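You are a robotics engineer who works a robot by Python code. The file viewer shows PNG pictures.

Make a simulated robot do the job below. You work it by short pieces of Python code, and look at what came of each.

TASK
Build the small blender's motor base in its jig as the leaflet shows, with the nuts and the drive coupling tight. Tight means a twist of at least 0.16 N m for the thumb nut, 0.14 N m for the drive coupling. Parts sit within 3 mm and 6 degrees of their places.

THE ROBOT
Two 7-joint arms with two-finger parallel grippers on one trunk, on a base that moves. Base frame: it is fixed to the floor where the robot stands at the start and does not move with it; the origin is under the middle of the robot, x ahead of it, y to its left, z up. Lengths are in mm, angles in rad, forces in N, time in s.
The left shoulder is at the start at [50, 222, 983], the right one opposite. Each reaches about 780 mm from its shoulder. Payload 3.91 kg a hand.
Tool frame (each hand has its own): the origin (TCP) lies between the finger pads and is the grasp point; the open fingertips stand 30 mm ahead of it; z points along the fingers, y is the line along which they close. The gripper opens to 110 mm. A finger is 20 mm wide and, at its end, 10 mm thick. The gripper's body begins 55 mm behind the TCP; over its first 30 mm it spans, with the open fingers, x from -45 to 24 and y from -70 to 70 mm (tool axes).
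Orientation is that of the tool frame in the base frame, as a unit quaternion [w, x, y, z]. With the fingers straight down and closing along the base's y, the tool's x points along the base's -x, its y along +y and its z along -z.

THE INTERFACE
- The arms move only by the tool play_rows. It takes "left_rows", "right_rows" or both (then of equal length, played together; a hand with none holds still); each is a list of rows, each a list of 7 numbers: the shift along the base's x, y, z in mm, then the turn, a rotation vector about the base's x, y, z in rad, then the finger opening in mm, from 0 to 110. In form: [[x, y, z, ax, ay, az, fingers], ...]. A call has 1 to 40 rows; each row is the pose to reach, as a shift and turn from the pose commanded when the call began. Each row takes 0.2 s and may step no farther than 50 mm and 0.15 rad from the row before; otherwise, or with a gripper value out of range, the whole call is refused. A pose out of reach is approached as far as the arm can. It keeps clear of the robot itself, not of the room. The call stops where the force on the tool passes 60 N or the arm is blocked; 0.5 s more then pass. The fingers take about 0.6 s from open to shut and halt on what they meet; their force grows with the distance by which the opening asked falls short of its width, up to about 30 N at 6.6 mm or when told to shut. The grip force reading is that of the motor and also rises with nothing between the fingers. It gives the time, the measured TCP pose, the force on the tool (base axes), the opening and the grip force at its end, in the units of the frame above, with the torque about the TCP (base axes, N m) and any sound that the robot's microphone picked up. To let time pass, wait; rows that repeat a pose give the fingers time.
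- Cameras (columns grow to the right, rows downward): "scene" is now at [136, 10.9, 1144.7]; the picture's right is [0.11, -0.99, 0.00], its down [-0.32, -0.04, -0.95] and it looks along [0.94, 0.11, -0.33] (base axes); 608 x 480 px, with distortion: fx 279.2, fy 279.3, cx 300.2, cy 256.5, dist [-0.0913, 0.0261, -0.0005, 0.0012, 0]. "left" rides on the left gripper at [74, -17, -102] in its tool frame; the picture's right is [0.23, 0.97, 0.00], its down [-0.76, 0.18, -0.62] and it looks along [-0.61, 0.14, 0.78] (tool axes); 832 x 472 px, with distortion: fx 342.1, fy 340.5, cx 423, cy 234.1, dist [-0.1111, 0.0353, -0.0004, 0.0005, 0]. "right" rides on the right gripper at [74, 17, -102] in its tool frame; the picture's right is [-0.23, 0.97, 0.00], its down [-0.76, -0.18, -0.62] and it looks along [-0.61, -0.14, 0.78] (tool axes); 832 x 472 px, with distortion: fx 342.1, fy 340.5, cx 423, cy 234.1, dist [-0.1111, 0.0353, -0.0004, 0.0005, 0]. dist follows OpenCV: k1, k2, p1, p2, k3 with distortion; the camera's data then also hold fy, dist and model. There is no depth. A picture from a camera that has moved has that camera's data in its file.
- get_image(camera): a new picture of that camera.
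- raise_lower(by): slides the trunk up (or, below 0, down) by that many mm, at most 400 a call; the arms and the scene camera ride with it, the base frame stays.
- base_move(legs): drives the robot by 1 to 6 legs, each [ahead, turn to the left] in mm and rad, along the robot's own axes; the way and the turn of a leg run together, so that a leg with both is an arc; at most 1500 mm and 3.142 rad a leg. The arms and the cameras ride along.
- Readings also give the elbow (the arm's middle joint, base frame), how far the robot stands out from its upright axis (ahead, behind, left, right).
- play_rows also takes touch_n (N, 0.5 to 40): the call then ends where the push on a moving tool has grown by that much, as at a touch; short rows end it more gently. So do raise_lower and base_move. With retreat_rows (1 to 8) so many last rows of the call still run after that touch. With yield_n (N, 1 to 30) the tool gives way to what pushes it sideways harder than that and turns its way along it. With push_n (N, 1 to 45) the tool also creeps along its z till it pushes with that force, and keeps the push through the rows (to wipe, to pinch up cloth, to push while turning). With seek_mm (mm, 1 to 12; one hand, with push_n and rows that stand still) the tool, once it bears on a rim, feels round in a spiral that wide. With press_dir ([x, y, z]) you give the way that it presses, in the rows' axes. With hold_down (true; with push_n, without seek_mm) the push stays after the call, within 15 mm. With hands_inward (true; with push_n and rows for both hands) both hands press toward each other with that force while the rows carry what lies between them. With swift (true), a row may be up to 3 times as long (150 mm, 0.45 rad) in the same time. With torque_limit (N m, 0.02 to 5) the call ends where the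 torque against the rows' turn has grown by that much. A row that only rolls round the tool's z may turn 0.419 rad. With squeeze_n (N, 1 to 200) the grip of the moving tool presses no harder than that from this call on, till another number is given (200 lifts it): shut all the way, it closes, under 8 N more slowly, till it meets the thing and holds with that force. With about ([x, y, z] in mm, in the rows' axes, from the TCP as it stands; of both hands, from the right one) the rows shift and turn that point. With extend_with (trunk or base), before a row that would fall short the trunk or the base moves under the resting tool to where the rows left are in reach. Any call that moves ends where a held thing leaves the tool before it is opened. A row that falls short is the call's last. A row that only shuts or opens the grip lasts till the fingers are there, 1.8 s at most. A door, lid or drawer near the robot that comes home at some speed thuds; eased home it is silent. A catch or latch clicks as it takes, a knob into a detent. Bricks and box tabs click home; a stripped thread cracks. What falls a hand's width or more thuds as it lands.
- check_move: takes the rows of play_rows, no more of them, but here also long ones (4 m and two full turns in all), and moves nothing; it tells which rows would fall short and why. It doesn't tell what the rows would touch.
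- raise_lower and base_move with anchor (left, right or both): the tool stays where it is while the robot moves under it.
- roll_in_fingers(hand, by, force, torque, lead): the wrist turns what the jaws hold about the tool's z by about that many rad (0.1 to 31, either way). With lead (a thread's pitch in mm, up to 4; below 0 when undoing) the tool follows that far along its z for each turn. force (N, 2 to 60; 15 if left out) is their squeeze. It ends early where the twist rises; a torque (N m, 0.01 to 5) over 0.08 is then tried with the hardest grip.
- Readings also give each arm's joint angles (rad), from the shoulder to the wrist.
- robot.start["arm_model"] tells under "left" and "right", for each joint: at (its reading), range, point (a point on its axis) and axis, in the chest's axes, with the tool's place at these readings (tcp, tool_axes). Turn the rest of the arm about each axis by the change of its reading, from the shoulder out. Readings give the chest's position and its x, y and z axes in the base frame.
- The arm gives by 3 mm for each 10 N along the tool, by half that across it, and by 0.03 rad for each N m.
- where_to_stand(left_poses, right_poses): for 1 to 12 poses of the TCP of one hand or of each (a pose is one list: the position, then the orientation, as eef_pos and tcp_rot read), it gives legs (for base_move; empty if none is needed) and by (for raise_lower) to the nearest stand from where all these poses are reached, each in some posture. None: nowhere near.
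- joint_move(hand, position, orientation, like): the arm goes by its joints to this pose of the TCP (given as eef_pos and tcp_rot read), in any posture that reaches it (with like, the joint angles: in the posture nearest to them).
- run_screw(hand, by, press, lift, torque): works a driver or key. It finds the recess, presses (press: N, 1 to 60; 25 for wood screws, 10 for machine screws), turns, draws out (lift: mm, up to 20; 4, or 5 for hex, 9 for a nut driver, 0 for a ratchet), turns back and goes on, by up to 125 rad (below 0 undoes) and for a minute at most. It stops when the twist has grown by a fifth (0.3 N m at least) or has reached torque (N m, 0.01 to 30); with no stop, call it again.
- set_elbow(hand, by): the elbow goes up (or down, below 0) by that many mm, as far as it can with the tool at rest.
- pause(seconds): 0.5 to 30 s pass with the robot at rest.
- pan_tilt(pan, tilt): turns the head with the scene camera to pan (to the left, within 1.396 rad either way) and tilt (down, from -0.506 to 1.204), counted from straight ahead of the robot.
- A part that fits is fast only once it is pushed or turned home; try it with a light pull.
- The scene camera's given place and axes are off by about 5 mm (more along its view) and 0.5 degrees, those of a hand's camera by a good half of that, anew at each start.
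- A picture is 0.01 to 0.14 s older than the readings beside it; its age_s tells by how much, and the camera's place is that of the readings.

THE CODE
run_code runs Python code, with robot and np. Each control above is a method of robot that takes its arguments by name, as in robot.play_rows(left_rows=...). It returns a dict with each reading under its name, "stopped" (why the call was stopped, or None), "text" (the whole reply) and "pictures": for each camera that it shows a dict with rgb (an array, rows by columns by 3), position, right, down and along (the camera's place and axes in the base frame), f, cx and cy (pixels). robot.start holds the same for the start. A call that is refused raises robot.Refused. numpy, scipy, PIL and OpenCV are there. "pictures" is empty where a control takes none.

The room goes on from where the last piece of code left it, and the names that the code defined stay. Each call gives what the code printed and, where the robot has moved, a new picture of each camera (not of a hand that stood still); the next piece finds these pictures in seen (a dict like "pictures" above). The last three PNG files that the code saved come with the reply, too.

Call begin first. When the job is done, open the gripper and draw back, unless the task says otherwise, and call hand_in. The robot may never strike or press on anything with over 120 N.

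Request:
begin()

```text
The code runs in /workdir/runs/start0.
clock: 0.0
left_eef_pos: [404.9, 150.3, 1105.5]
left_tcp_rot: [0.0, 0.0, 1.0, 0.0]
left_contact_force: [-0.5, 0.6, 0.3]
left_moment: [-0.03, 0.0, 0.03]
left_opening: 109.9
left_finger_force: 0.1
left_joint angles: [2.311, 0.524, -1.597, 1.375, -0.972, 2.011, -2.161]
left_elbow: [249.4, 353.1, 1163.3]
right_eef_pos: [356.2, -188.1, 1126.8]
right_tcp_rot: [0.0, 0.0, 1.0, 0.0]
right_contact_force: [0.6, -0.8, -0.2]
right_moment: [0.03, -0.01, 0.0]
right_opening: 109.9
right_finger_force: 0.1
right_joint angles: [2.52, 0.653, -1.751, 1.501, -0.82, 2.011, -2.189]
right_elbow: [198.1, -387.2, 1186.0]
trunk travel left (down, up): [-225.0, 257.0]
robot x, y, heading: [-2.0, 0.9, 0.002]
stands out: [451.0, 293.0, 417.0, 455.0]
chest position: [0.2, 0.2, 983.4]
chest axes: [[1.0, 0.0, 0.0], [0.0, 1.0, 0.0], [0.0, 0.0, 1.0]]
head pan, tilt: [0.113, 0.332]
at 0 s; pictures: scene, right, left
```

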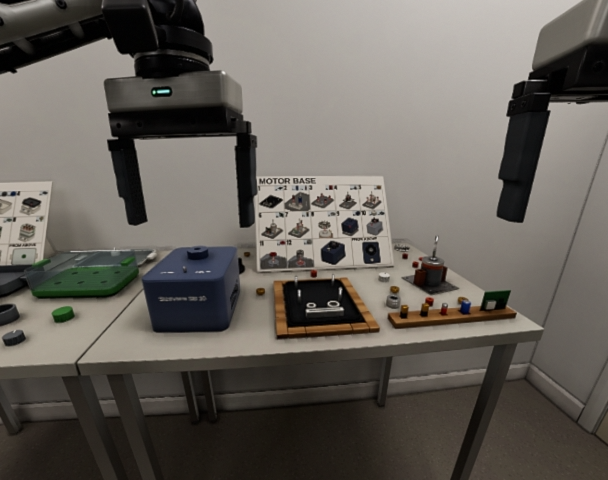

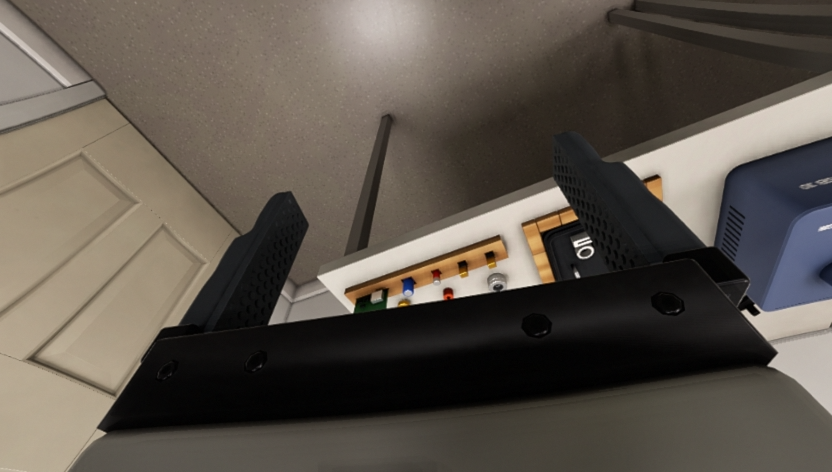

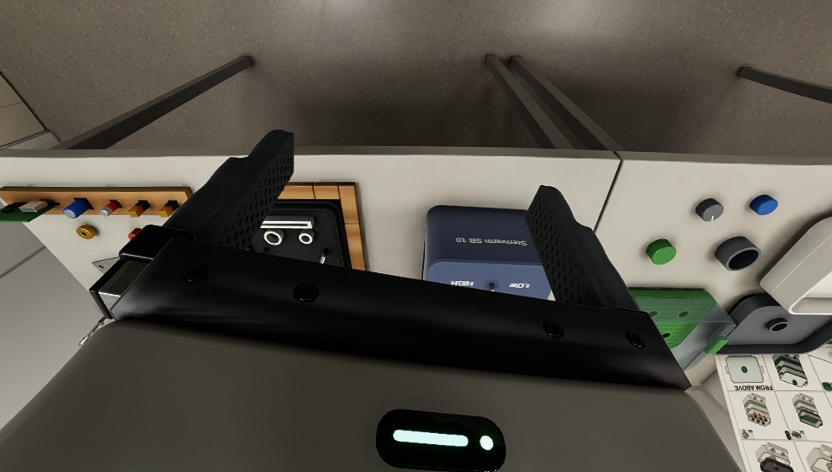

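```python
import numpy as np, cv2
from PIL import Image
s=robot.start
print(s.keys())
for k,v in s.items():
    if k not in('pictures','text'): print(k,v)
for c,p in s['pictures'].items():
    print(c,{k:(v if k!='rgb' else v.shape) for k,v in p.items()})
im=s['pictures']['scene']['rgb']
Image.fromarray(im[160:360,130:560]).resize((430*3,200*3),Image.LANCZOS).save('a.png')
```

```text
dict_keys(['stopped', 'text', 'clock', 'left_eef_pos', 'left_tcp_rot', 'left_contact_force', 'left_moment', 'left_opening', 'left_finger_force', 'left_joint angles', 'left_elbow', 'right_eef_pos', 'right_tcp_rot', 'right_contact_force', 'right_moment', 'right_opening', 'right_finger_force', 'right_joint angles', 'right_elbow', 'trunk travel left (down, up)', 'robot x, y, heading', 'stands out', 'chest position', 'chest axes', 'head pan, tilt', 'pictures', 'arm_model'])
stopped None
clock 0.0
left_eef_pos [404.9, 150.3, 1105.5]
left_tcp_rot [0.0, 0.0, 1.0, 0.0]
left_contact_force [-0.5, 0.6, 0.3]
left_moment [-0.03, 0.0, 0.03]
left_opening 109.9
left_finger_force 0.1
left_joint angles [2.311, 0.524, -1.597, 1.375, -0.972, 2.011, -2.161]
left_elbow [249.4, 353.1, 1163.3]
right_eef_pos [356.2, -188.1, 1126.8]
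right_tcp_rot [0.0, 0.0, 1.0, 0.0]
right_contact_force [0.6, -0.8, -0.2]
right_moment [0.03, -0.01, 0.0]
right_opening 109.9
right_finger_force 0.1
right_joint angles [2.52, 0.653, -1.751, 1.501, -0.82, 2.011, -2.189]
right_elbow [198.1, -387.2, 1186.0]
trunk travel left (down, up) [-225.0, 257.0]
robot x, y, heading [-2.0, 0.9, 0.002]
stands out [451.0, 293.0, 417.0, 455.0]
chest position [0.2, 0.2, 983.4]
chest axes [[1.0, 0.0, 0.0], [0.0, 1.0, 0.0], [0.0, 0.0, 1.0]]
head pan, tilt [0.113, 0.332]
arm_model {'left': {'at': [2.31029, 0.5236, -1.59628, 1.37497, -0.97197, 2.00992, -2.15984], 'range': [[-1.15192, 2.96706], [-0.40143, 2.56563], [-2.56563, 2.56563], [0.03491, 2.51327], [-2.86234, 2.86234], [-2.00713, 2.00713], [-3.00197, 3.00197]], 'point': [[50.0, 157.8, 0.0], [50.0, 222.2, 0.0], [107.1, 266.9, 52.1], [248.1, 353.7, 180.1], [305.6, 297.6, 229.5], [404.2, 150.3, 312.8], [404.2, 150.3, 257.8]], 'axis': [[0.0, -1.0, 0.0], [-0.6739, 0.0, 0.7388], [-0.6398, -0.4999, -0.5837], [0.6643, 0.022, -0.7471], [-0.5035, 0.7519, -0.4256], [0.8308, 0.5566, 0.0006], [-0.0007, 0.0, 1.0]], 'slides': [False, False, False, False, False, False, False], 'tcp': [404.3, 150.3, 122.8], 'tool_axes': [[-1.0, -0.0012, -0.0007], [-0.0012, 1.0, 0.0], [0.0007, 0.0, -1.0]]}, 'right': {'at': [2.51956, 0.65206, -1.75022, 1.50133, -0.81943, 2.00992, -2.18794], 'range': [[-1.15192, 2.96706], [-0.40143, 2.56563], [-2.56563, 2.56563], [0.03491, 2.51327], [-2.86234, 2.86234], [-2.00713, 2.00713], [-3.00197, 3.00197]], 'point': [[50.0, -157.8, 0.0], [50.0, -222.2, 0.0], [91.4, -276.4, 57.7], [197.7, -387.2, 199.9], [254.5, -332.3, 251.4], [357.1, -187.8, 334.7], [357.1, -187.8, 279.7]], 'axis': [[0.0, -1.0, 0.0], [0.8127, 0.0, -0.5827], [0.4632, -0.6068, 0.646], [-0.7366, 0.1418, 0.6613], [0.5239,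 0.7381, 0.4252], [-0.8154, 0.5788, -0.0001], [0.0002, 0.0, -1.0]], 'slides': [False, False, False, False, False, False, False], 'tcp': [357.2, -187.8, 144.7], 'tool_axes': [[-1.0, 0.0001, -0.0002], [0.0001, 1.0, 0.0], [0.0002, 0.0, -1.0]]}}
scene {'position': array([ 136. ,   10.9, 1144.7]), 'right': array([ 0.113 , -0.9936,  0.    ]), 'down': array([-0.323 , -0.0367, -0.9457]), 'along': array([ 0.9396,  0.1068, -0.325 ]), 'f': 279.2, 'cx': 300.2, 'cy': 256.5, 'fy': 279.3, 'dist': array([-0.0913,  0.0261, -0.0005,  0.0012,  0.    ]), 'model': 'radial', 'age_s': 0.044, 'rgb': (480, 608, 3)}
right {'position': array([ 282.5, -170.7, 1231. ]), 'right': array([2.282e-01, 9.736e-01, 1.000e-04]), 'down': array([ 0.7616, -0.1786,  0.623 ]), 'along': array([ 0.6066, -0.1421, -0.7823]), 'f': 342.1, 'cx': 423.0, 'cy': 234.1, 'fy': 340.5, 'dist': array([-0.1111,  0.0353, -0.0004,  0.0005,  0.    ]), 'model': 'radial', 'age_s': 0.02, 'rgb': (472, 832, 3)}
left {'position': array([ 329.9,  132.2, 1207.8]), 'right': array([-0.2283,  0.9736,  0.0017]), 'down': array([0.7614, 0.1775, 0.6234]), 'along': array([ 0.6066,  0.1437, -0.7819]), 'f': 342.1, 'cx': 423.0, 'cy': 234.1, 'fy': 340.5, 'dist': array([-0.1111,  0.0353, -0.0004,  0.0005,  0.    ]), 'model': 'radial', 'age_s': 0.044, 'rgb': (472, 832, 3)}
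at 0 s; pictures: a.png
```

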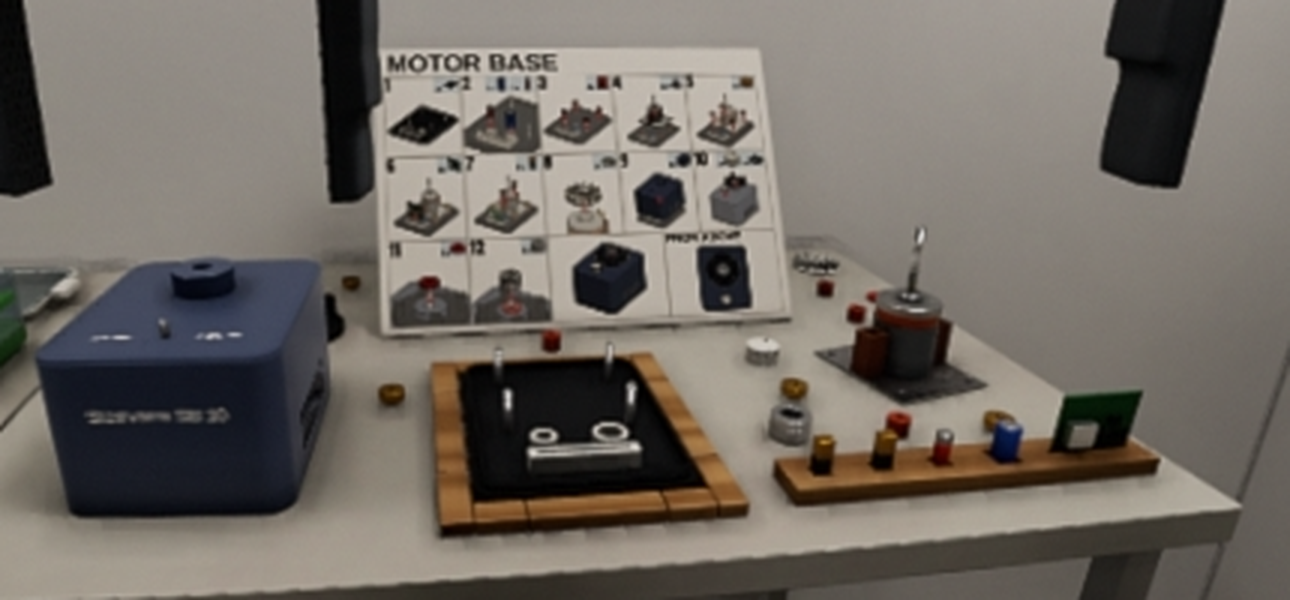

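```python
from scipy.spatial.transform import Rotation as Rot
np.set_printoptions(precision=2,suppress=True,linewidth=160)
def Kof(p): return np.array([[p['f'],0,p['cx']],[0,p.get('fy',p['f']),p['cy']],[0,0,1.]])
def Rc(p): return np.array([p['right'],p['down'],p['along']]).T
def ray(p,u,v):
    x=cv2.undistortPointsIter(np.array([[[u,v]]],float),Kof(p),np.array(p['dist'],float),None,None,(3,100,1e-9))[0,0]
    d=Rc(p)@np.array([x[0],x[1],1]); return np.array(p['position'],float),d/np.linalg.norm(d)
def proj(p,P):
    P=np.atleast_2d(np.array(P,float)); X=(P-p['position'])@Rc(p)
    uv,_=cv2.projectPoints(X,np.zeros(3),np.zeros(3),Kof(p),np.array(p['dist'],float)); return uv[:,0].squeeze()
def onz(p,u,v,z):
    o,d=ray(p,u,v); return o+d*(z-o[2])/d[2]
def tri(obs):
    A=np.zeros((3,3));b=np.zeros(3)
    for p,u,v in obs:
        o,d=ray(p,u,v); M=np.eye(3)-np.outer(d,d); A+=M;b+=M@o
    P=np.linalg.solve(A,b)
    return P,[np.round(proj(p,P)-[u,v],1).tolist() for p,u,v in obs]
S0=robot.start['pictures']
print(tri([(S0['scene'],543,327),(S0['right'],318,275)]))
print(tri([(S0['scene'],78,364),(S0['left'],622,159)]))
print(tri([(S0['scene'],277,335),(S0['left'],356,184),(S0['right'],660,177)]))
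print(tri([(S0['scene'],379,328),(S0['right'],522,224)]))
print(tri([(S0['scene'],63,312),(S0['left'],661,252)]))
```

```text
(array([ 636.91, -426.61,  838.02]), [[3.4, 1.6], [3.2, 1.7]])
(array([447.59, 416.73, 832.47]), [[2.3, -0.1], [2.9, -0.5]])
(array([564.15,  99.61, 836.48]), [[1.7, 2.6], [-1.2, 3.5], [3.9, -1.2]])
(array([608.52, -93.19, 836.29]), [[2.3, 2.3], [3.5, 2.3]])
(array([551.96, 542.52, 860.36]), [[3.8, 0.3], [5.1, -0.4]])
at 0 s; pictures: none, as the robot has not moved
```

```python
p=S0['scene']
for n,(u,v) in dict(jigFL=(277,338),jigFR=(379,333),jigBL=(274,282),jigBR=(348,278),housFL=(154,331),housFR=(228,330),leafL=(258,272),leafR=(393,267),motor=(432,285),rackL=(394,328),rackR=(516,317),fan=(402,250),nut1=(247,255),nut2=(260,294),red1=(313,276),knob=(384,280),coup=(393,306),tFR=(543,327),tBR=(406,238),tFL=(78,364)).items():
    print(n,onz(p,u,v,838))
```

```text
jigFL [560.38 102.08 838.  ]
jigFR [596.45 -86.93 838.  ]
jigBL [806.34 157.63 838.  ]
jigBR [855.74 -40.41 838.  ]
housFL [549.37 343.14 838.  ]
housFR [573.7  200.87 838.  ]
leafL [870.58 218.31 838.  ]
leafR [ 956.17 -182.67  838.  ]
motor [ 831.4  -260.74  838.  ]
rackL [ 616.29 -118.84  838.  ]
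rackR [ 678.91 -391.13  838.  ]
fan [1137.52 -250.92  838.  ]
nut1 [1017.71  295.71  838.  ]
nut2 [732.25 177.32 838.  ]
red1 [859.26  56.91 838.  ]
knob [ 852.19 -138.08  838.  ]
coup [ 706.12 -134.11  838.  ]
tFR [ 642.57 -423.81  838.  ]
tBR [1313.5  -307.62  838.  ]
tFL [441.26 413.36 838.  ]
at 0 s; pictures: none, as the robot has not moved
```

```python
def q_of(R):
    q=Rot.from_matrix(R).as_quat(); return [float(q[3]),float(q[0]),float(q[1]),float(q[2])]
def R_of(q): return Rot.from_quat([q[1],q[2],q[3],q[0]]).as_matrix()
def Rz(a): return Rot.from_rotvec([0,0,a]).as_matrix()
def Ry(a): return Rot.from_rotvec([0,a,0]).as_matrix()
def Rx(a): return Rot.from_rotvec([a,0,0]).as_matrix()
D0=R_of([0,0,1,0])
q=q_of(Rz(.22)@D0)
for L,Rr in [([[700,35,900]+q],[[700,35,900]+q,[831,-260,900]+q]),([[700,35,900]+q,[1017,295,860]+q],[[700,35,900]+q,[1137,-250,860]+q]),(None,[[1137,-250,860]+q])]:
    try:
        kw=dict(right_poses=Rr)
        if L: kw['left_poses']=L
        r=robot.where_to_stand(**kw); print({k:v for k,v in r.items() if k!='pictures'})
    except Exception as e: print(e)
r=robot.pan_tilt(pan=0.0,tilt=1.2); print(r['text'])
p=robot.get_image(camera='scene'); print(p.keys())
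```

```text
{'stopped': None, 'text': 'legs: [[375.0, 0.0]]\nby: 0.0', 'legs': [[375.0, 0.0]], 'by': 0.0}
{'stopped': None, 'text': 'legs: None\nby: None', 'legs': None, 'by': None}
{'stopped': None, 'text': 'legs: [[0.0, -0.552], [1144.8, 0.0], [0.0, 1.599]]\nby: 0.0', 'legs': [[0.0, -0.552], [1144.8, 0.0], [0.0, 1.599]], 'by': 0.0}
clock: 1.6
left_eef_pos: [404.9, 150.3, 1105.5]
left_tcp_rot: [0.0, 0.0, 1.0, 0.0]
left_contact_force: [0.4, -0.1, -0.4]
left_moment: [-0.03, 0.02, 0.0]
left_opening: 109.9
left_finger_force: 0.0
left_joint angles: [2.311, 0.524, -1.597, 1.375, -0.972, 2.011, -2.161]
left_elbow: [249.4, 353.1, 1163.3]
right_eef_pos: [356.2, -188.1, 1126.8]
right_tcp_rot: [0.0, 0.0, 1.0, 0.0]
right_contact_force: [-0.2, 0.8, -0.2]
right_moment: [-0.01, 0.0, 0.01]
right_opening: 109.9
right_finger_force: 0.1
right_joint angles: [2.52, 0.653, -1.751, 1.501, -0.82, 2.011, -2.189]
right_elbow: [198.1, -387.2, 1186.0]
trunk travel left (down, up): [-225.0, 257.0]
robot x, y, heading: [-2.0, 0.9, 0.002]
stands out: [451.0, 293.0, 417.0, 455.0]
chest position: [0.2, 0.2, 983.4]
chest axes: [[1.0, 0.0, 0.0], [0.0, 1.0, 0.0], [0.0, 0.0, 1.0]]
head pan, tilt: [0.0, 1.199]
dict_keys(['stopped', 'text', 'taken', 'pictures'])
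at 2 s; pictures: scene
```

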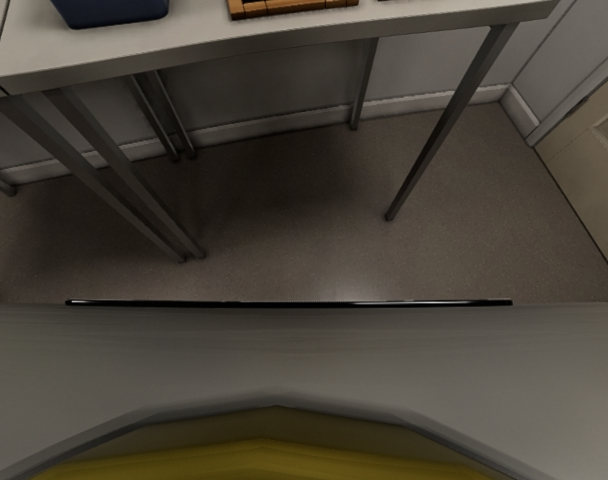

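```python
p=seen['scene']
A=0.22; RT=Rz(A)
def T(P): return RT.T@np.array(P,float)
def B(P): return RT@np.array(P,float)
print(T(onz(p,200,258,0)),T(onz(p,390,220,0)),T(onz(p,355,128,0)),T(onz(p,192,157,0)))
tgt=B([230,-125,0]); x,y,h=-2,0.9,0.002
a=np.arctan2(tgt[1]-y,tgt[0]-x); d=np.hypot(tgt[1]-y,tgt[0]-x)
print(a,d)
robot.pan_tilt(pan=0,tilt=0.6)
r=robot.base_move(legs=[[0,a-h],[d,0],[0,A-a]]); print(r['text'])
```

```text
[587.31 297.16   0.  ] [ 584.97 -534.51    0.  ] [1135.45 -542.44    0.  ] [1133.03  294.69    0.  ]
-0.2790232173192904 263.9431384352859
clock: 7.3
left_eef_pos: [617.5, 155.5, 1106.3]
left_tcp_rot: [0.001, -0.103, 0.995, 0.0]
left_contact_force: [-0.2, -0.5, 0.6]
left_moment: [0.02, 0.02, 0.0]
left_opening: 109.9
left_finger_force: 0.1
left_joint angles: [2.309, 0.525, -1.593, 1.379, -0.972, 2.011, -2.159]
left_elbow: [420.2, 322.8, 1160.8]
right_eef_pos: [639.8, -184.3, 1126.4]
right_tcp_rot: [0.0, -0.103, 0.995, 0.001]
right_contact_force: [-0.1, -1.0, -0.2]
right_moment: [0.0, 0.02, -0.01]
right_opening: 109.9
right_finger_force: 0.1
right_joint angles: [2.519, 0.651, -1.747, 1.501, -0.82, 2.011, -2.187]
right_elbow: [525.7, -413.9, 1181.0]
trunk travel left (down, up): [-225.0, 257.0]
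robot x, y, heading: [254.0, -73.9, 0.208]
stands out: [451.0, 293.0, 417.0, 455.0]
chest position: [252.5, -74.7, 983.4]
chest axes: [[0.979, 0.204, 0.0], [-0.204, 0.979, 0.0002], [0.0, -0.0002, 1.0]]
head pan, tilt: [0.0, 0.602]
at 7 s; pictures: scene, right, left
```

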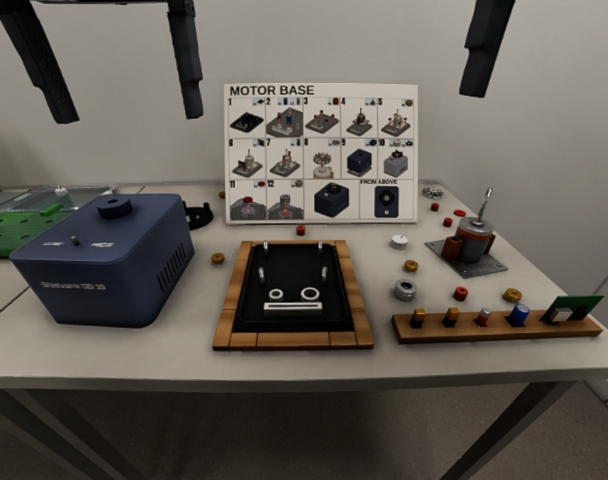

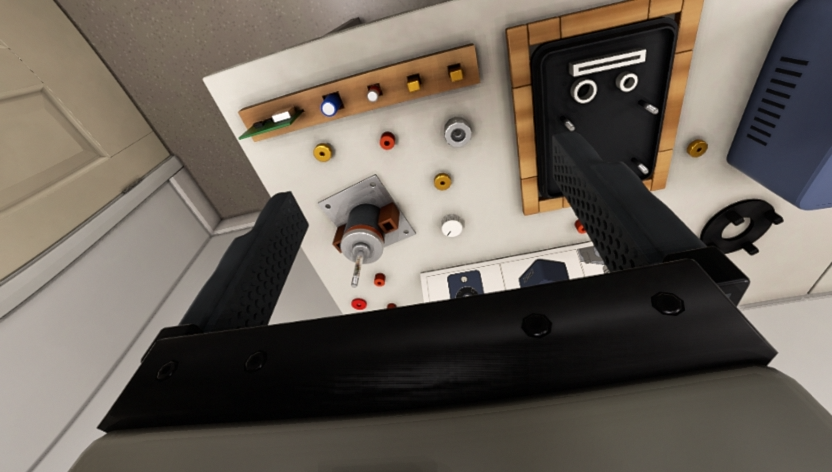

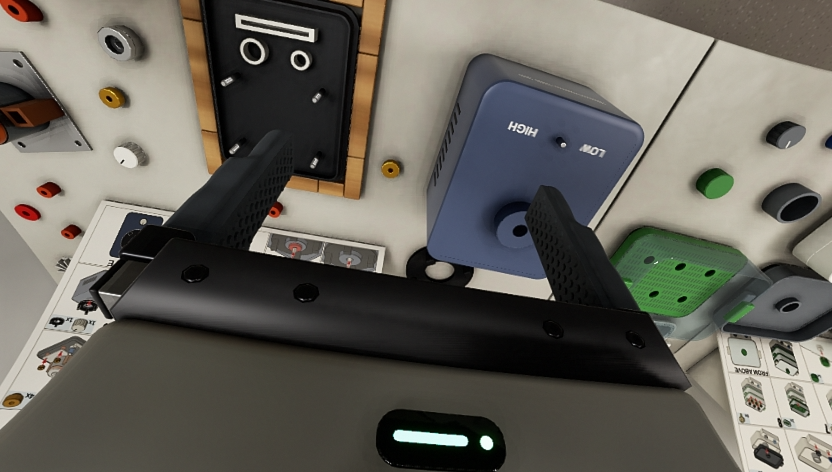

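```python
S1=dict(seen)
for n,o in dict(TL=[(S0['scene'],256,177),(S1['scene'],225,83)],TR=[(S0['scene'],383,176),(S1['scene'],418,85)],BL=[(S0['scene'],258,271),(S1['scene'],228,224),(S1['left'],385,246)],BR=[(S0['scene'],393,266),(S1['scene'],416,222),(S1['left'],103,201),(S1['right'],421,273)],
   shaft=[(S0['scene'],436,236),(S1['scene'],490,188),(S1['right'],355,285)],corner=[(S0['right'],318,275),(S1['right'],203,78)],
   nut2=[(S1['scene'],218,258),(S1['right'],697,148),(S1['left'],391,169)]).items():
    P,e=tri(o); print(n,T(P),e)
Image.fromarray(S1['scene']['rgb'][75:230,215:425]).resize((210*6,155*6),Image.LANCZOS).save('a.png')
```

```text
TL [1047.18   22.79 1099.25] [[0.0, -0.3], [-0.0, 0.4]]
TR [1193.83 -451.75 1093.33] [[0.0, -0.0], [0.0, -0.0]]
BL [874.64  16.6  849.18] [[1.8, 0.2], [-1.5, 0.1], [1.4, 1.1]]
BR [ 895.58 -392.12  836.98] [[1.3, 1.0], [0.5, 1.6], [-3.9, 3.3], [4.5, -0.0]]
shaft [ 772.46 -440.63  965.96] [[1.5, 0.3], [0.7, 0.4], [4.0, 1.5]]
corner [ 538.01 -575.3   817.14] [[-0.0, 0.0], [0.1, -0.0]]
nut2 [760.79   4.86 839.74] [[2.7, 1.3], [3.8, -1.1], [0.6, 1.9]]
at 7 s; pictures: a.png
```

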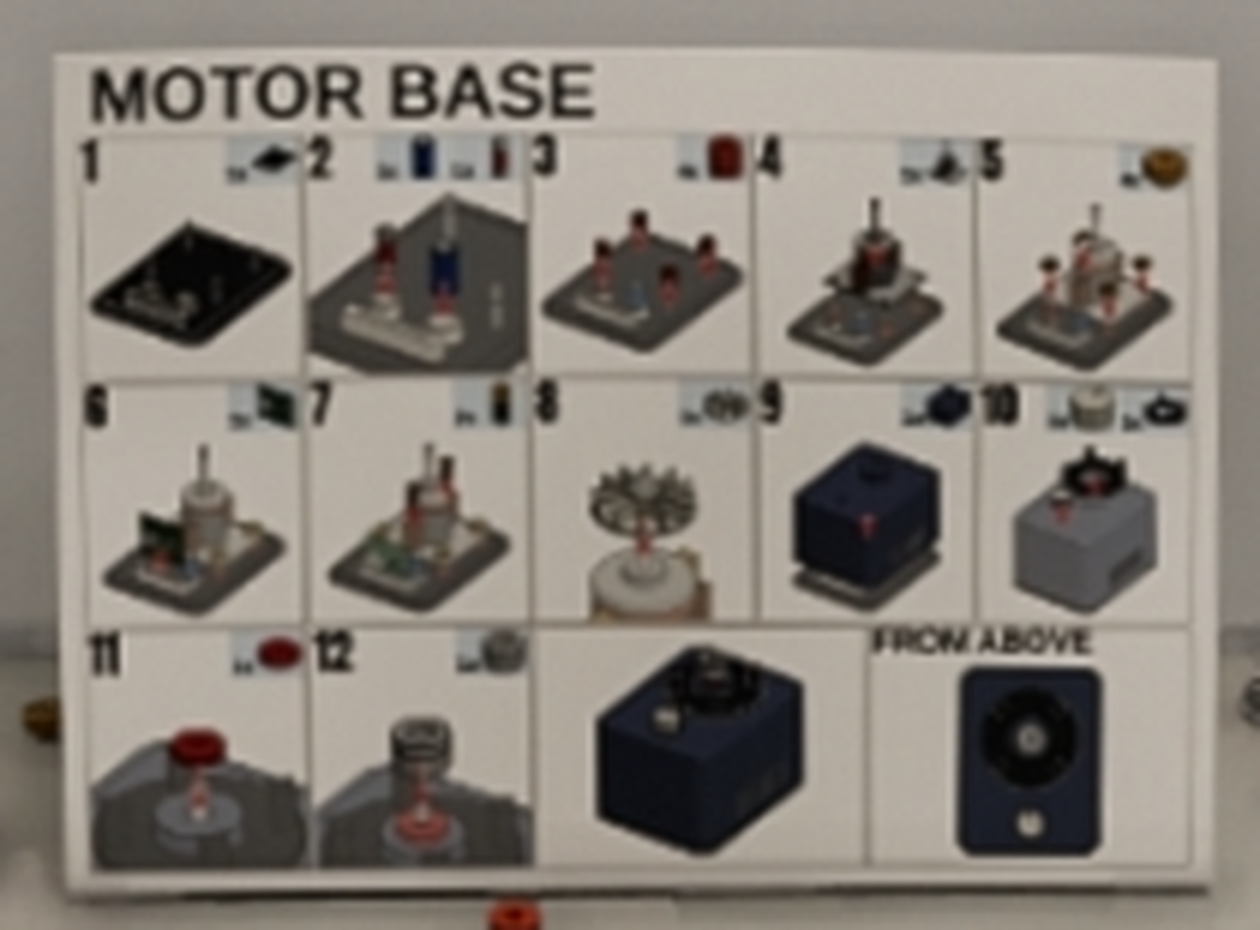

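```python
ST={'r':r}
def upd(r):
    if 'left_eef_pos' in r: ST['r']=r
    return r
def pos(h): return T(ST['r'][h+'_eef_pos'])
def ori(h): return RT.T@R_of(ST['r'][h+'_tcp_rot'])
def frc(h): return T(ST['r'][h+'_contact_force'])
def mom(h): return T(ST['r'][h+'_moment'])
GR={'left':110.,'right':110.}
def Dn(yaw=0,pitch=0,roll=0):
    # fingers down; pitch>0 swings the fingers forward (away from camera side)
    return Rz(yaw)@Ry(-pitch)@Rx(roll)@D0
def mkrows(h,wps,step=35,astep=0.12,P0=None,R0=None):
    P0=pos(h) if P0 is None else P0; R0=ori(h) if R0 is None else R0
    rows=[];Pa,Ra,g=P0,R0,GR[h]
    for w in wps:
        P=Pa if w[0] is None else np.array(w[0],float); R=Ra if len(w)<2 or w[1] is None else w[1]
        if len(w)>2 and w[2] is not None: g=w[2]
        rv=Rot.from_matrix(R@Ra.T).as_rotvec()
        n=int(max(1,np.ceil(np.linalg.norm(P-Pa)/step),np.ceil(np.linalg.norm(rv)/astep)))
        for i in range(1,n+1):
            Pi=Pa+(P-Pa)*i/n; Ri=Rot.from_rotvec(rv*i/n).as_matrix()@Ra
            rows.append([float(x) for x in list(B(Pi-P0))+list(B(Rot.from_matrix(Ri@R0.T).as_rotvec()))+[g]])
        Pa,Ra=P,R
    return rows
def brief(h,r=None):
    r=r or ST['r']; R=ori(h)
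    extra=[l for l in r['text'].split('\n') if not any(l.startswith(k) for k in('clock','left_','right_','trunk travel','robot x','stands out','chest','head pan'))]
    print(h[0].upper(),'t=%.0f'%r['clock'],'P',pos(h),'z',R[:,2],'y',R[:,1],'F',frc(h),'M',mom(h),'open',r[h+'_opening'],'gf',r[h+'_finger_force'],'| stop:',r['stopped'],'|',' ; '.join(extra))
def play(h,rows,quiet=False,**kw):
    r=upd(robot.play_rows(**{h+'_rows':rows},**kw)); GR[h]=rows[-1][6]
    if not quiet: brief(h,r)
    return r
def path(h,wps,step=35,astep=0.12,hold=0,quiet=False,**kw):
    rows=mkrows(h,wps,step,astep); rows+= [rows[-1]]*hold
    return play(h,rows,quiet,**kw)
def go(h,P=None,R=None,g=None,**kw): return path(h,[(P,R,g)],**kw)
def chk(h,wps):
    r=robot.check_move(**{h+'_rows':mkrows(h,wps,step=48,astep=.145)}); print(r['text']); return r
def TP(p):
    q=dict(p)
    for k in('position','right','down','along'): q[k]=T(p[k])
    return q
def snap(c): return TP(robot.get_image(camera=c)['pictures'][c])
def crop(p,u,v,w,hh,k=4,name='a.png',rot=False,grid=False):
    u0=int(max(0,u-w//2));v0=int(max(0,v-hh//2)); im=p['rgb'][v0:v0+hh,u0:u0+w]
    im=cv2.resize(im,None,fx=k,fy=k,interpolation=cv2.INTER_CUBIC)
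    if rot: im=im[::-1,::-1]
    Image.fromarray(np.ascontiguousarray(im)).save(name); return u0,v0
def rect(p,O,ex,ey,w,hh,k,name=None):
    # view of the plane through O (top left), right=ex, down=ey, k px per mm
    a,b=np.meshgrid((np.arange(int(w*k))+.5)/k,(np.arange(int(hh*k))+.5)/k)
    P=np.array(O,float)+a[...,None]*np.array(ex)+b[...,None]*np.array(ey)
    X=(P-p['position'])@Rc(p); x=X[...,0]/X[...,2];y=X[...,1]/X[...,2]; r2=x*x+y*y
    k1,k2,p1,p2,k3=p['dist']; f=1+k1*r2+k2*r2*r2+k3*r2**3
    u=p['f']*(x*f+2*p1*x*y+p2*(r2+2*x*x))+p['cx']; v=p['fy']*(y*f+p1*(r2+2*y*y)+2*p2*x*y)+p['cy']
    u[X[...,2]<=0]=-9
    im=cv2.remap(p['rgb'],u.astype(np.float32),v.astype(np.float32),cv2.INTER_CUBIC)
    if name: Image.fromarray(im).save(name)
    return im
S0={k:TP(v) for k,v in S0.items()}; S1={k:TP(v) for k,v in S1.items()}
print(pos('right'),pos('left'))
chk('right',[([700,-280,1060],Dn(0.2,0.9))])
chk('left',[([700,-80,1060],Dn(-0.2,0.9))])
```

```text
[ 584.16 -319.48 1126.4 ] [ 636.55   17.   1106.3 ]
every row is in reach
every row is in reach
at 7 s; pictures: scene
```

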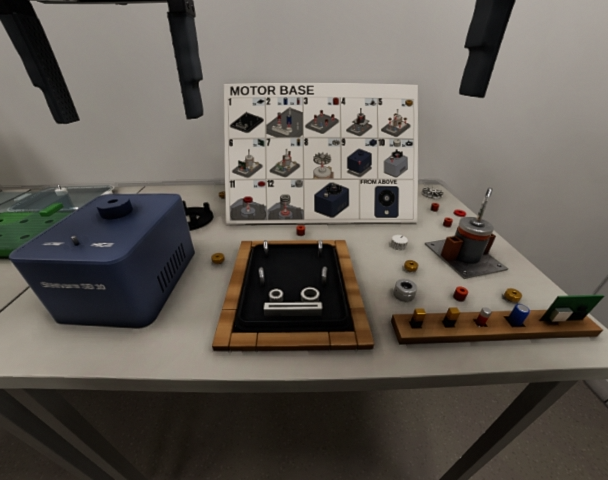

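```python
go('right',[740,-290,1080],Dn(0.15,0.7))
go('left',[740,-40,1080],Dn(-0.15,0.7))
```

```text
R t=9 P [ 740.04 -291.42 1080.7 ] z [ 0.63  0.09 -0.77] y [-0.15  0.99 -0.  ] F [-0.36  0.69  0.1 ] M [-0.02 -0.01  0.  ] open 109.9 gf 0.0 | stop: None | right joints allow a turn about the tool's z of: [5.585, -0.698]
L t=11 P [ 740.73  -39.5  1079.8 ] z [ 0.64 -0.1  -0.77] y [ 0.15  0.99 -0.  ] F [-0.46 -0.21 -0.1 ] M [-0.05  0.01  0.02] open 109.9 gf 0.1 | stop: None | left joints allow a turn about the tool's z of: [0.698, -5.061]
at 11 s; pictures: scene, right, left
```

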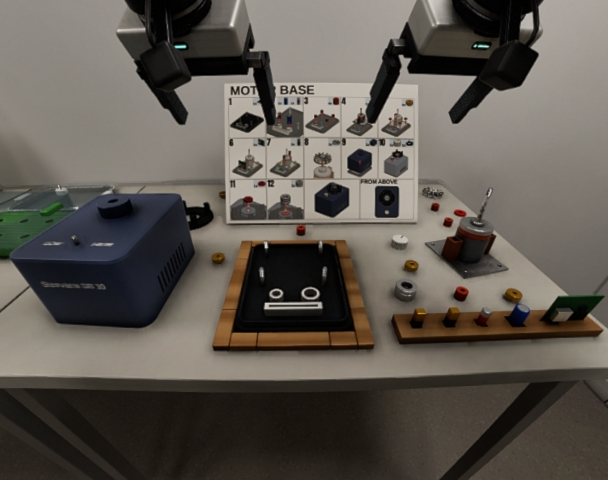

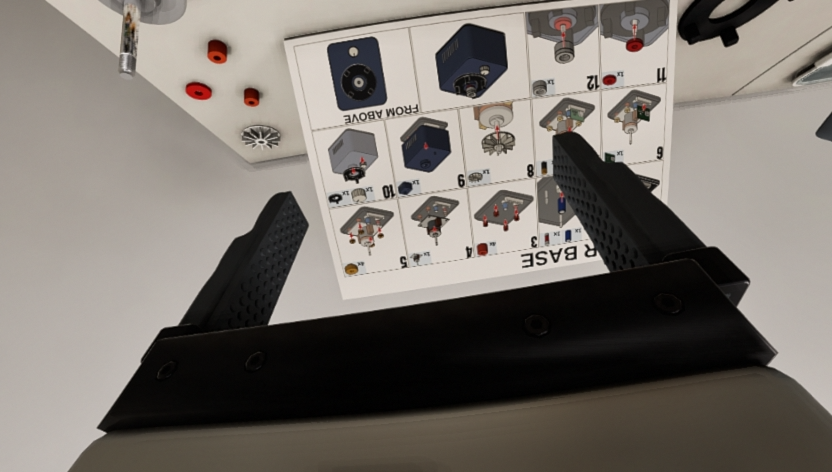

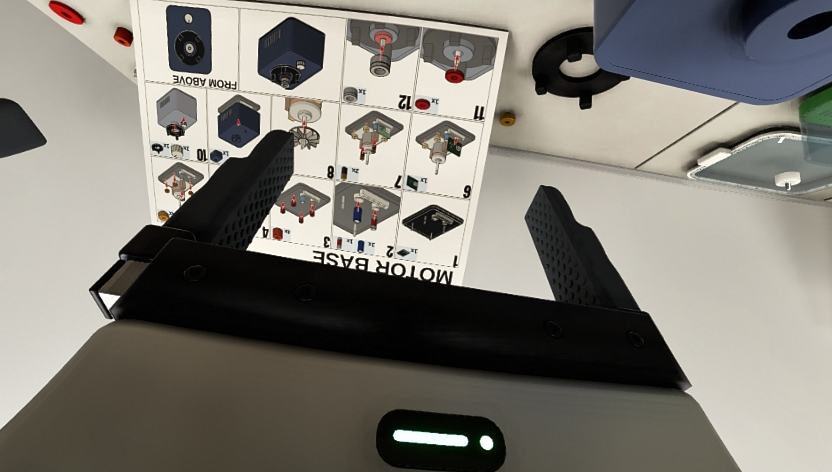

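```python
S2={k:TP(v) for k,v in seen.items()}
R_,L_=S2['right'],S2['left']
for n,o in dict(TR=[(R_,343,299),(S2['scene'],418,85)],BL=[(L_,508,31),(S2['scene'],228,222)],BR=[(R_,284,40),(S2['scene'],416,220)],
  knob=[(R_,353,52),(L_,189,18)],red11=[(R_,635,45),(L_,456,75)],red3=[(R_,482,249),(L_,281,233)],
  fan=[(R_,261,136),(S2['scene'],433,192)],washer=[(R_,199,90),(L_,66,12),(S2['scene'],459,213)],g1=[(R_,217,50),(S2['scene'],448,222)],g2=[(R_,251,97),(L_,123,36),(S2['scene'],435,207)],nut1=[(L_,508,118),(S0['scene'],247,254)],ring=[(L_,578,64),(S1['right'],738,226)]).items():
    P,e=tri(o); print(n,P,e)
```

```text
TR [1102.45 -416.85 1090.14] [[1.4, 3.8], [0.1, 2.7]]
BL [861.81   8.91 860.59] [[1.1, -0.3], [0.5, -0.1]]
BR [ 877.33 -387.8   851.78] [[8.4, 2.6], [3.6, 1.3]]
knob [ 919.06 -336.94  837.56] [[0.1, 0.3], [-0.1, -0.4]]
red11 [921.78 -30.96 870.66] [[0.1, -0.9], [-0.1, 1.0]]
red3 [1041.98 -220.87 1047.87] [[-0.3, -2.7], [-0.5, 2.6]]
fan [1020.65 -482.61  859.24] [[5.1, 1.0], [2.6, 0.8]]
washer [ 947.46 -521.43  830.82] [[7.7, 2.5], [-4.6, 1.5], [1.5, 2.8]]
g1 [ 870.2  -452.91  852.99] [[6.3, 0.8], [2.7, 0.5]]
g2 [ 972.51 -470.64  833.99] [[6.2, 2.1], [-3.1, 2.5], [1.4, 2.9]]
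nut1 [1016.98   55.21  852.14] [[5.2, 2.8], [2.3, 0.7]]
ring [906.51  92.1  846.14] [[-0.6, 2.5], [-0.6, -1.5]]
at 11 s; pictures: none, as the robot has not moved
```

```python
up=np.array([120,0,177.]);up/=np.linalg.norm(up); LO=np.array([899,15,838.])+up*310
chk('left',[([870,-70,1060],Dn(-0.1,0.75))])
chk('right',[([870,-300,1060],Dn(0.1,0.75))])
rect(L_,LO,[0,-1,0],-up,420,320,3,'a.png');rect(R_,LO,[0,-1,0],-up,420,320,3,'b.png');
```

```text
every row is in reach
every row is in reach
at 11 s; pictures: scene, a.png, b.png
```

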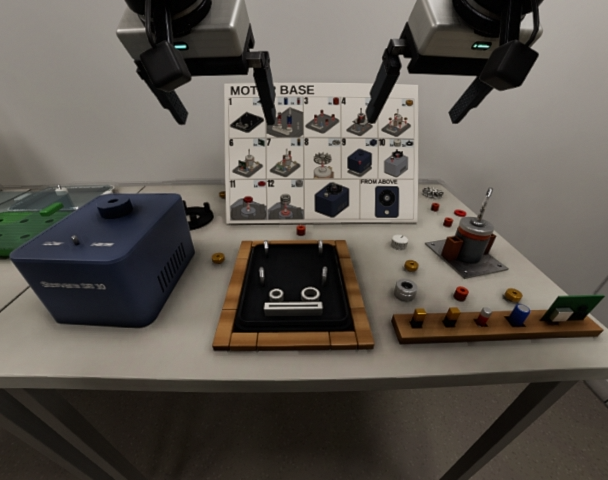

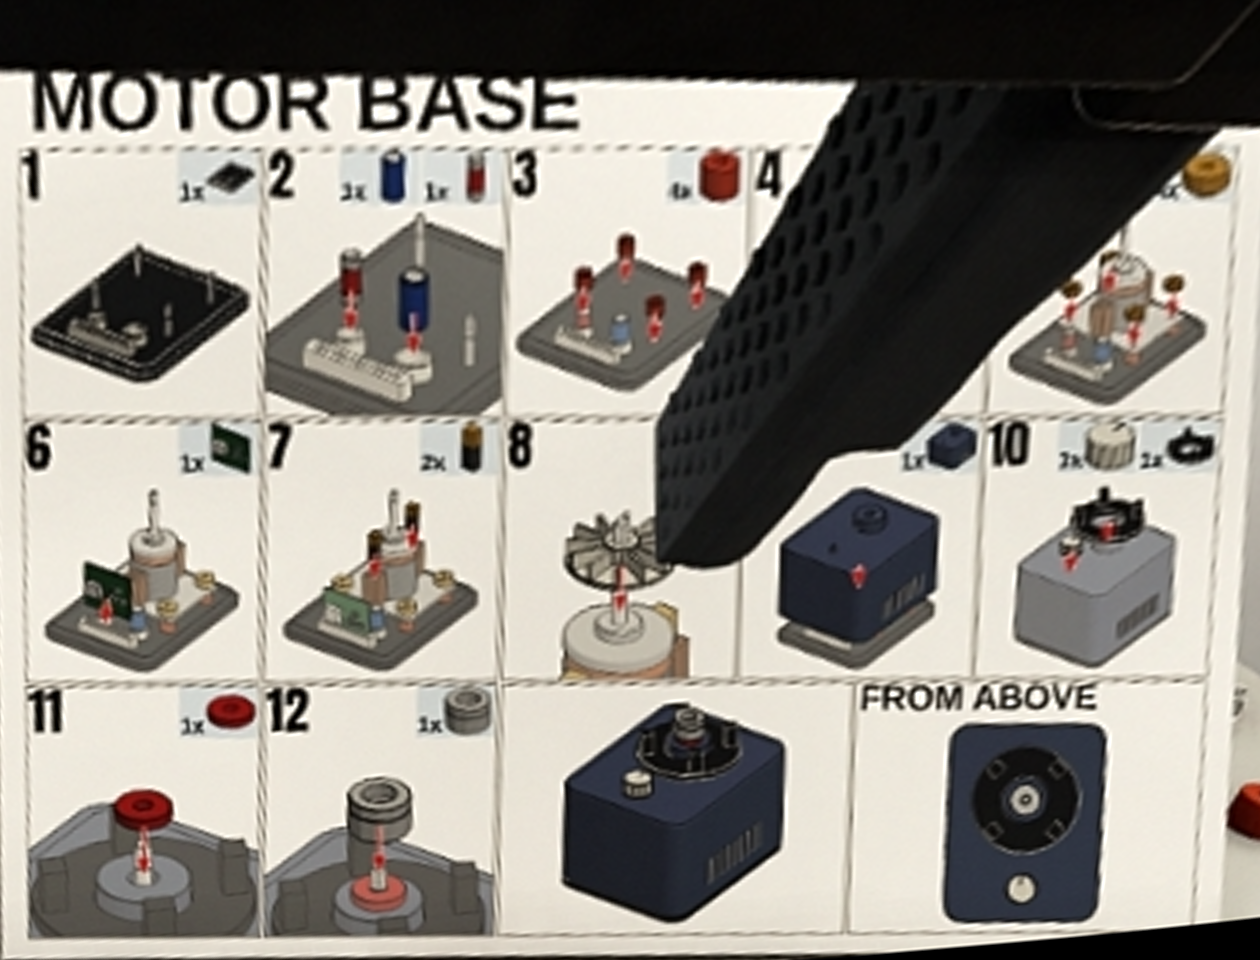

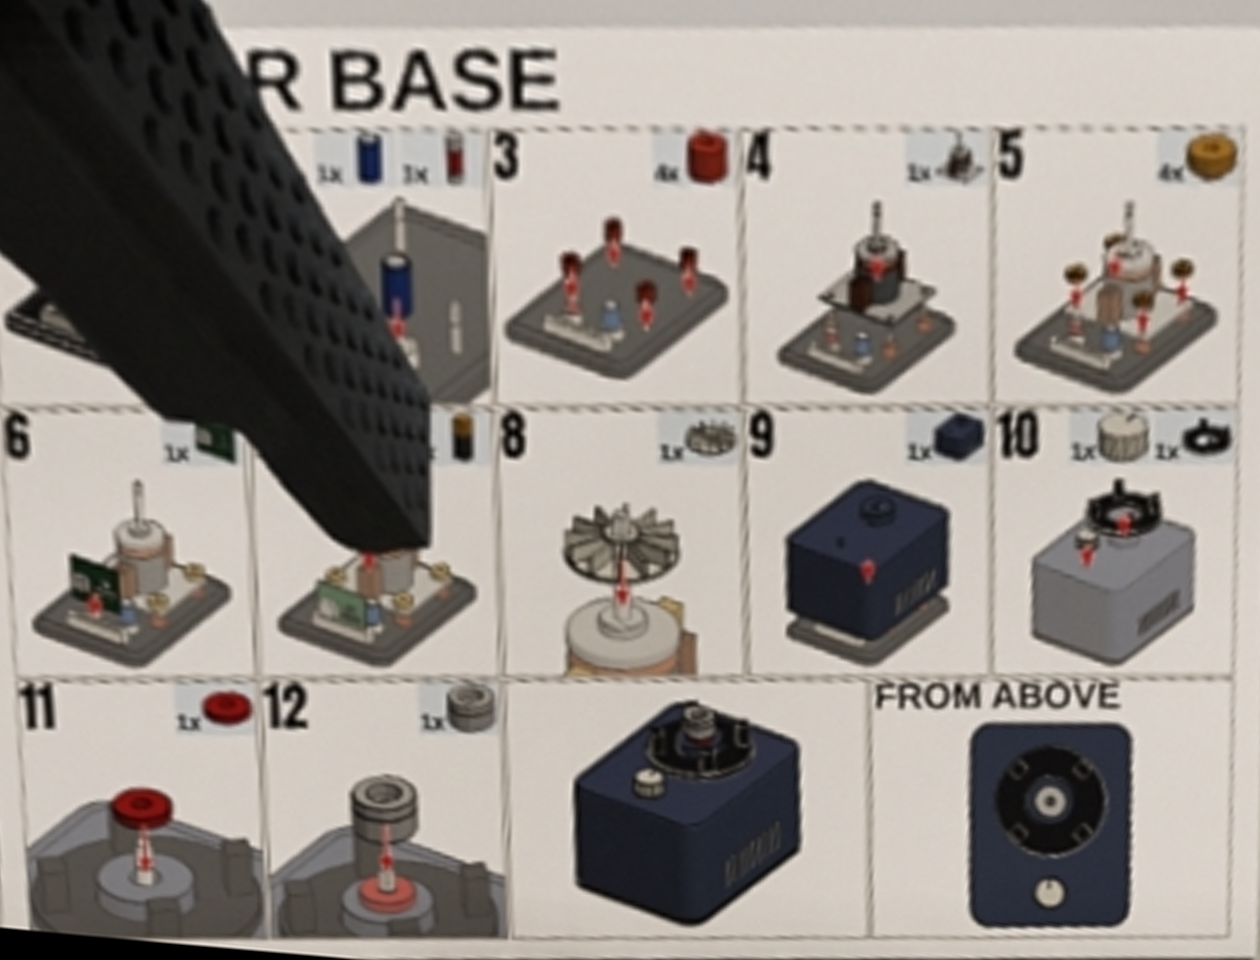

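```python
go('right',[600,-400,1100],Dn(0,0.2))
nrm=np.array([-up[2],0,up[0]])
def panel(c,r): return LO+np.array([0,-1,0])*(7+80*(c+.5))-up*(50+89*(r+.5))
CAM={'left':np.array([74,-17,-102.]),'right':np.array([74,17,-102.])}
def readpose(c,r,pitch=0.85,dist=185,shift=45,yaw=0):
    R=Dn(yaw,pitch); cam=panel(c,r)+nrm*dist-up*shift
    return cam-R@CAM['left'],R
for c,r_ in[(0.7,0),(0.5,1)]:
    P,R=readpose(c,r_); print(P)
    chk('left',[(P,R)])
```

```text
R t=12 P [ 597.98 -397.89 1100.7 ] z [ 0.21  0.   -0.98] y [-0.01  1.    0.  ] F [ 0.68 -0.15  0.3 ] M [-0.01  0.02  0.01] open 109.9 gf 0.1 | stop: None | right joints allow a turn about the tool's z of: [5.411, -0.698]
[ 967.02  -71.   1071.22]
left hand would fall short: row 5 (row 5: the arm is stretched; short by 19.0 mm and 0.017 rad; the last pose is in reach with the trunk moved by 50.0 mm; with extend_with the robot looks for a place from which the rows are in reach)
[917.08 -55.   997.55]
every row is in reach
at 12 s; pictures: scene, right
```

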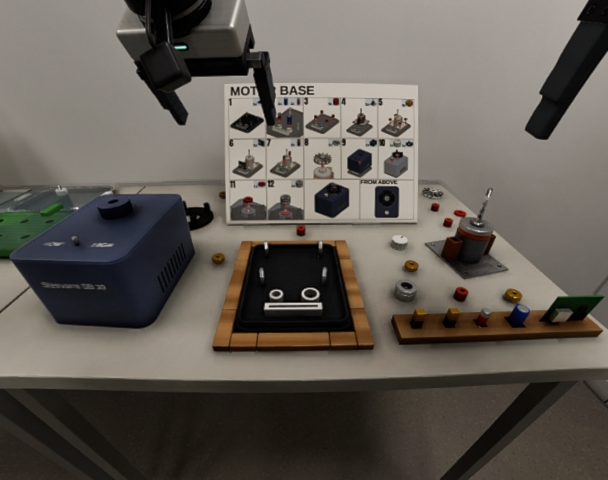

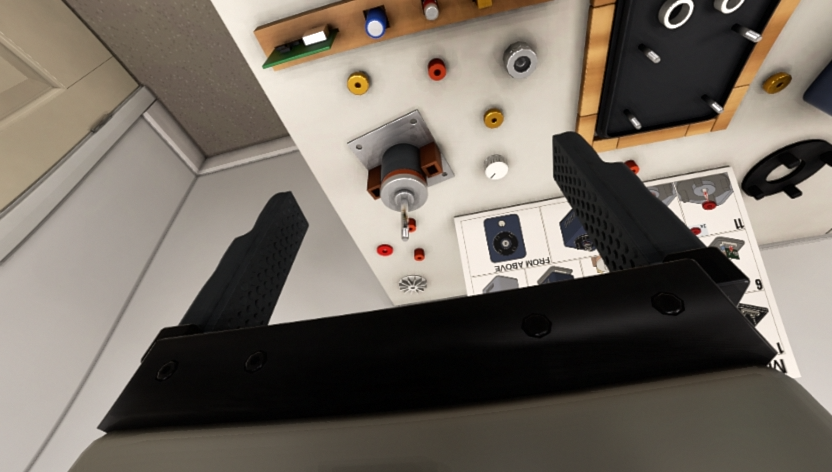

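```python
LF=[]
for c,r_ in[(0.5,1),(1,0.15),(2.3,0.3)]:
    P,R=readpose(c,r_,dist=200); go('left',P,R,hold=1); LF.append(snap('left'))
def rp(p,c,r,name,w=170,hh=100,k=7): rect(p,panel(c,r)+np.array([0,w/2,0])+up*hh/2,[0,-1,0],-up,w,hh,k,name)
rp(LF[0],0.5,1,'a.png');rp(LF[1],1,0,'b.png');rp(LF[2],2.7,0.5,'c.png',w=200,hh=190,k=6)
```

```text
L t=14 P [ 902.22  -53.28 1002.5 ] z [ 0.75  0.   -0.66] y [0.   1.   0.01] F [ 0.68  0.77 -0.3 ] M [-0.02  0.01  0.02] open 109.9 gf 0.1 | stop: None | left joints allow a turn about the tool's z of: [0.698, -5.585]
L t=15 P [ 944.09  -91.94 1062.6 ] z [ 0.75  0.   -0.66] y [-0.01  1.   -0.  ] F [-0.2   0.04 -1.  ] M [ 0.01  0.05 -0.03] open 109.9 gf 0.1 | stop: None | left hand out of reach, approached as far as the arm can: row 3 (row 3: the arm is stretched; short by 9.0 mm and 0.0 rad) ; left joints allow a turn about the tool's z of: [0.349, -5.76]
L t=16 P [ 942.14  -94.69 1063.  ] z [ 0.75  0.   -0.66] y [-0.01  1.   -0.  ] F [-0.17  0.14 -0.3 ] M [-0.   -0.02 -0.01] open 109.9 gf 0.1 | stop: None | left hand out of reach, approached as far as the arm can: row 1 (row 1: the arm is stretched; short by 25.0 mm and 0.0 rad) ; left joints allow a turn about the tool's z of: [0.349, -5.585]
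at 16 s; pictures: scene, left, a.png, b.png, c.png
```

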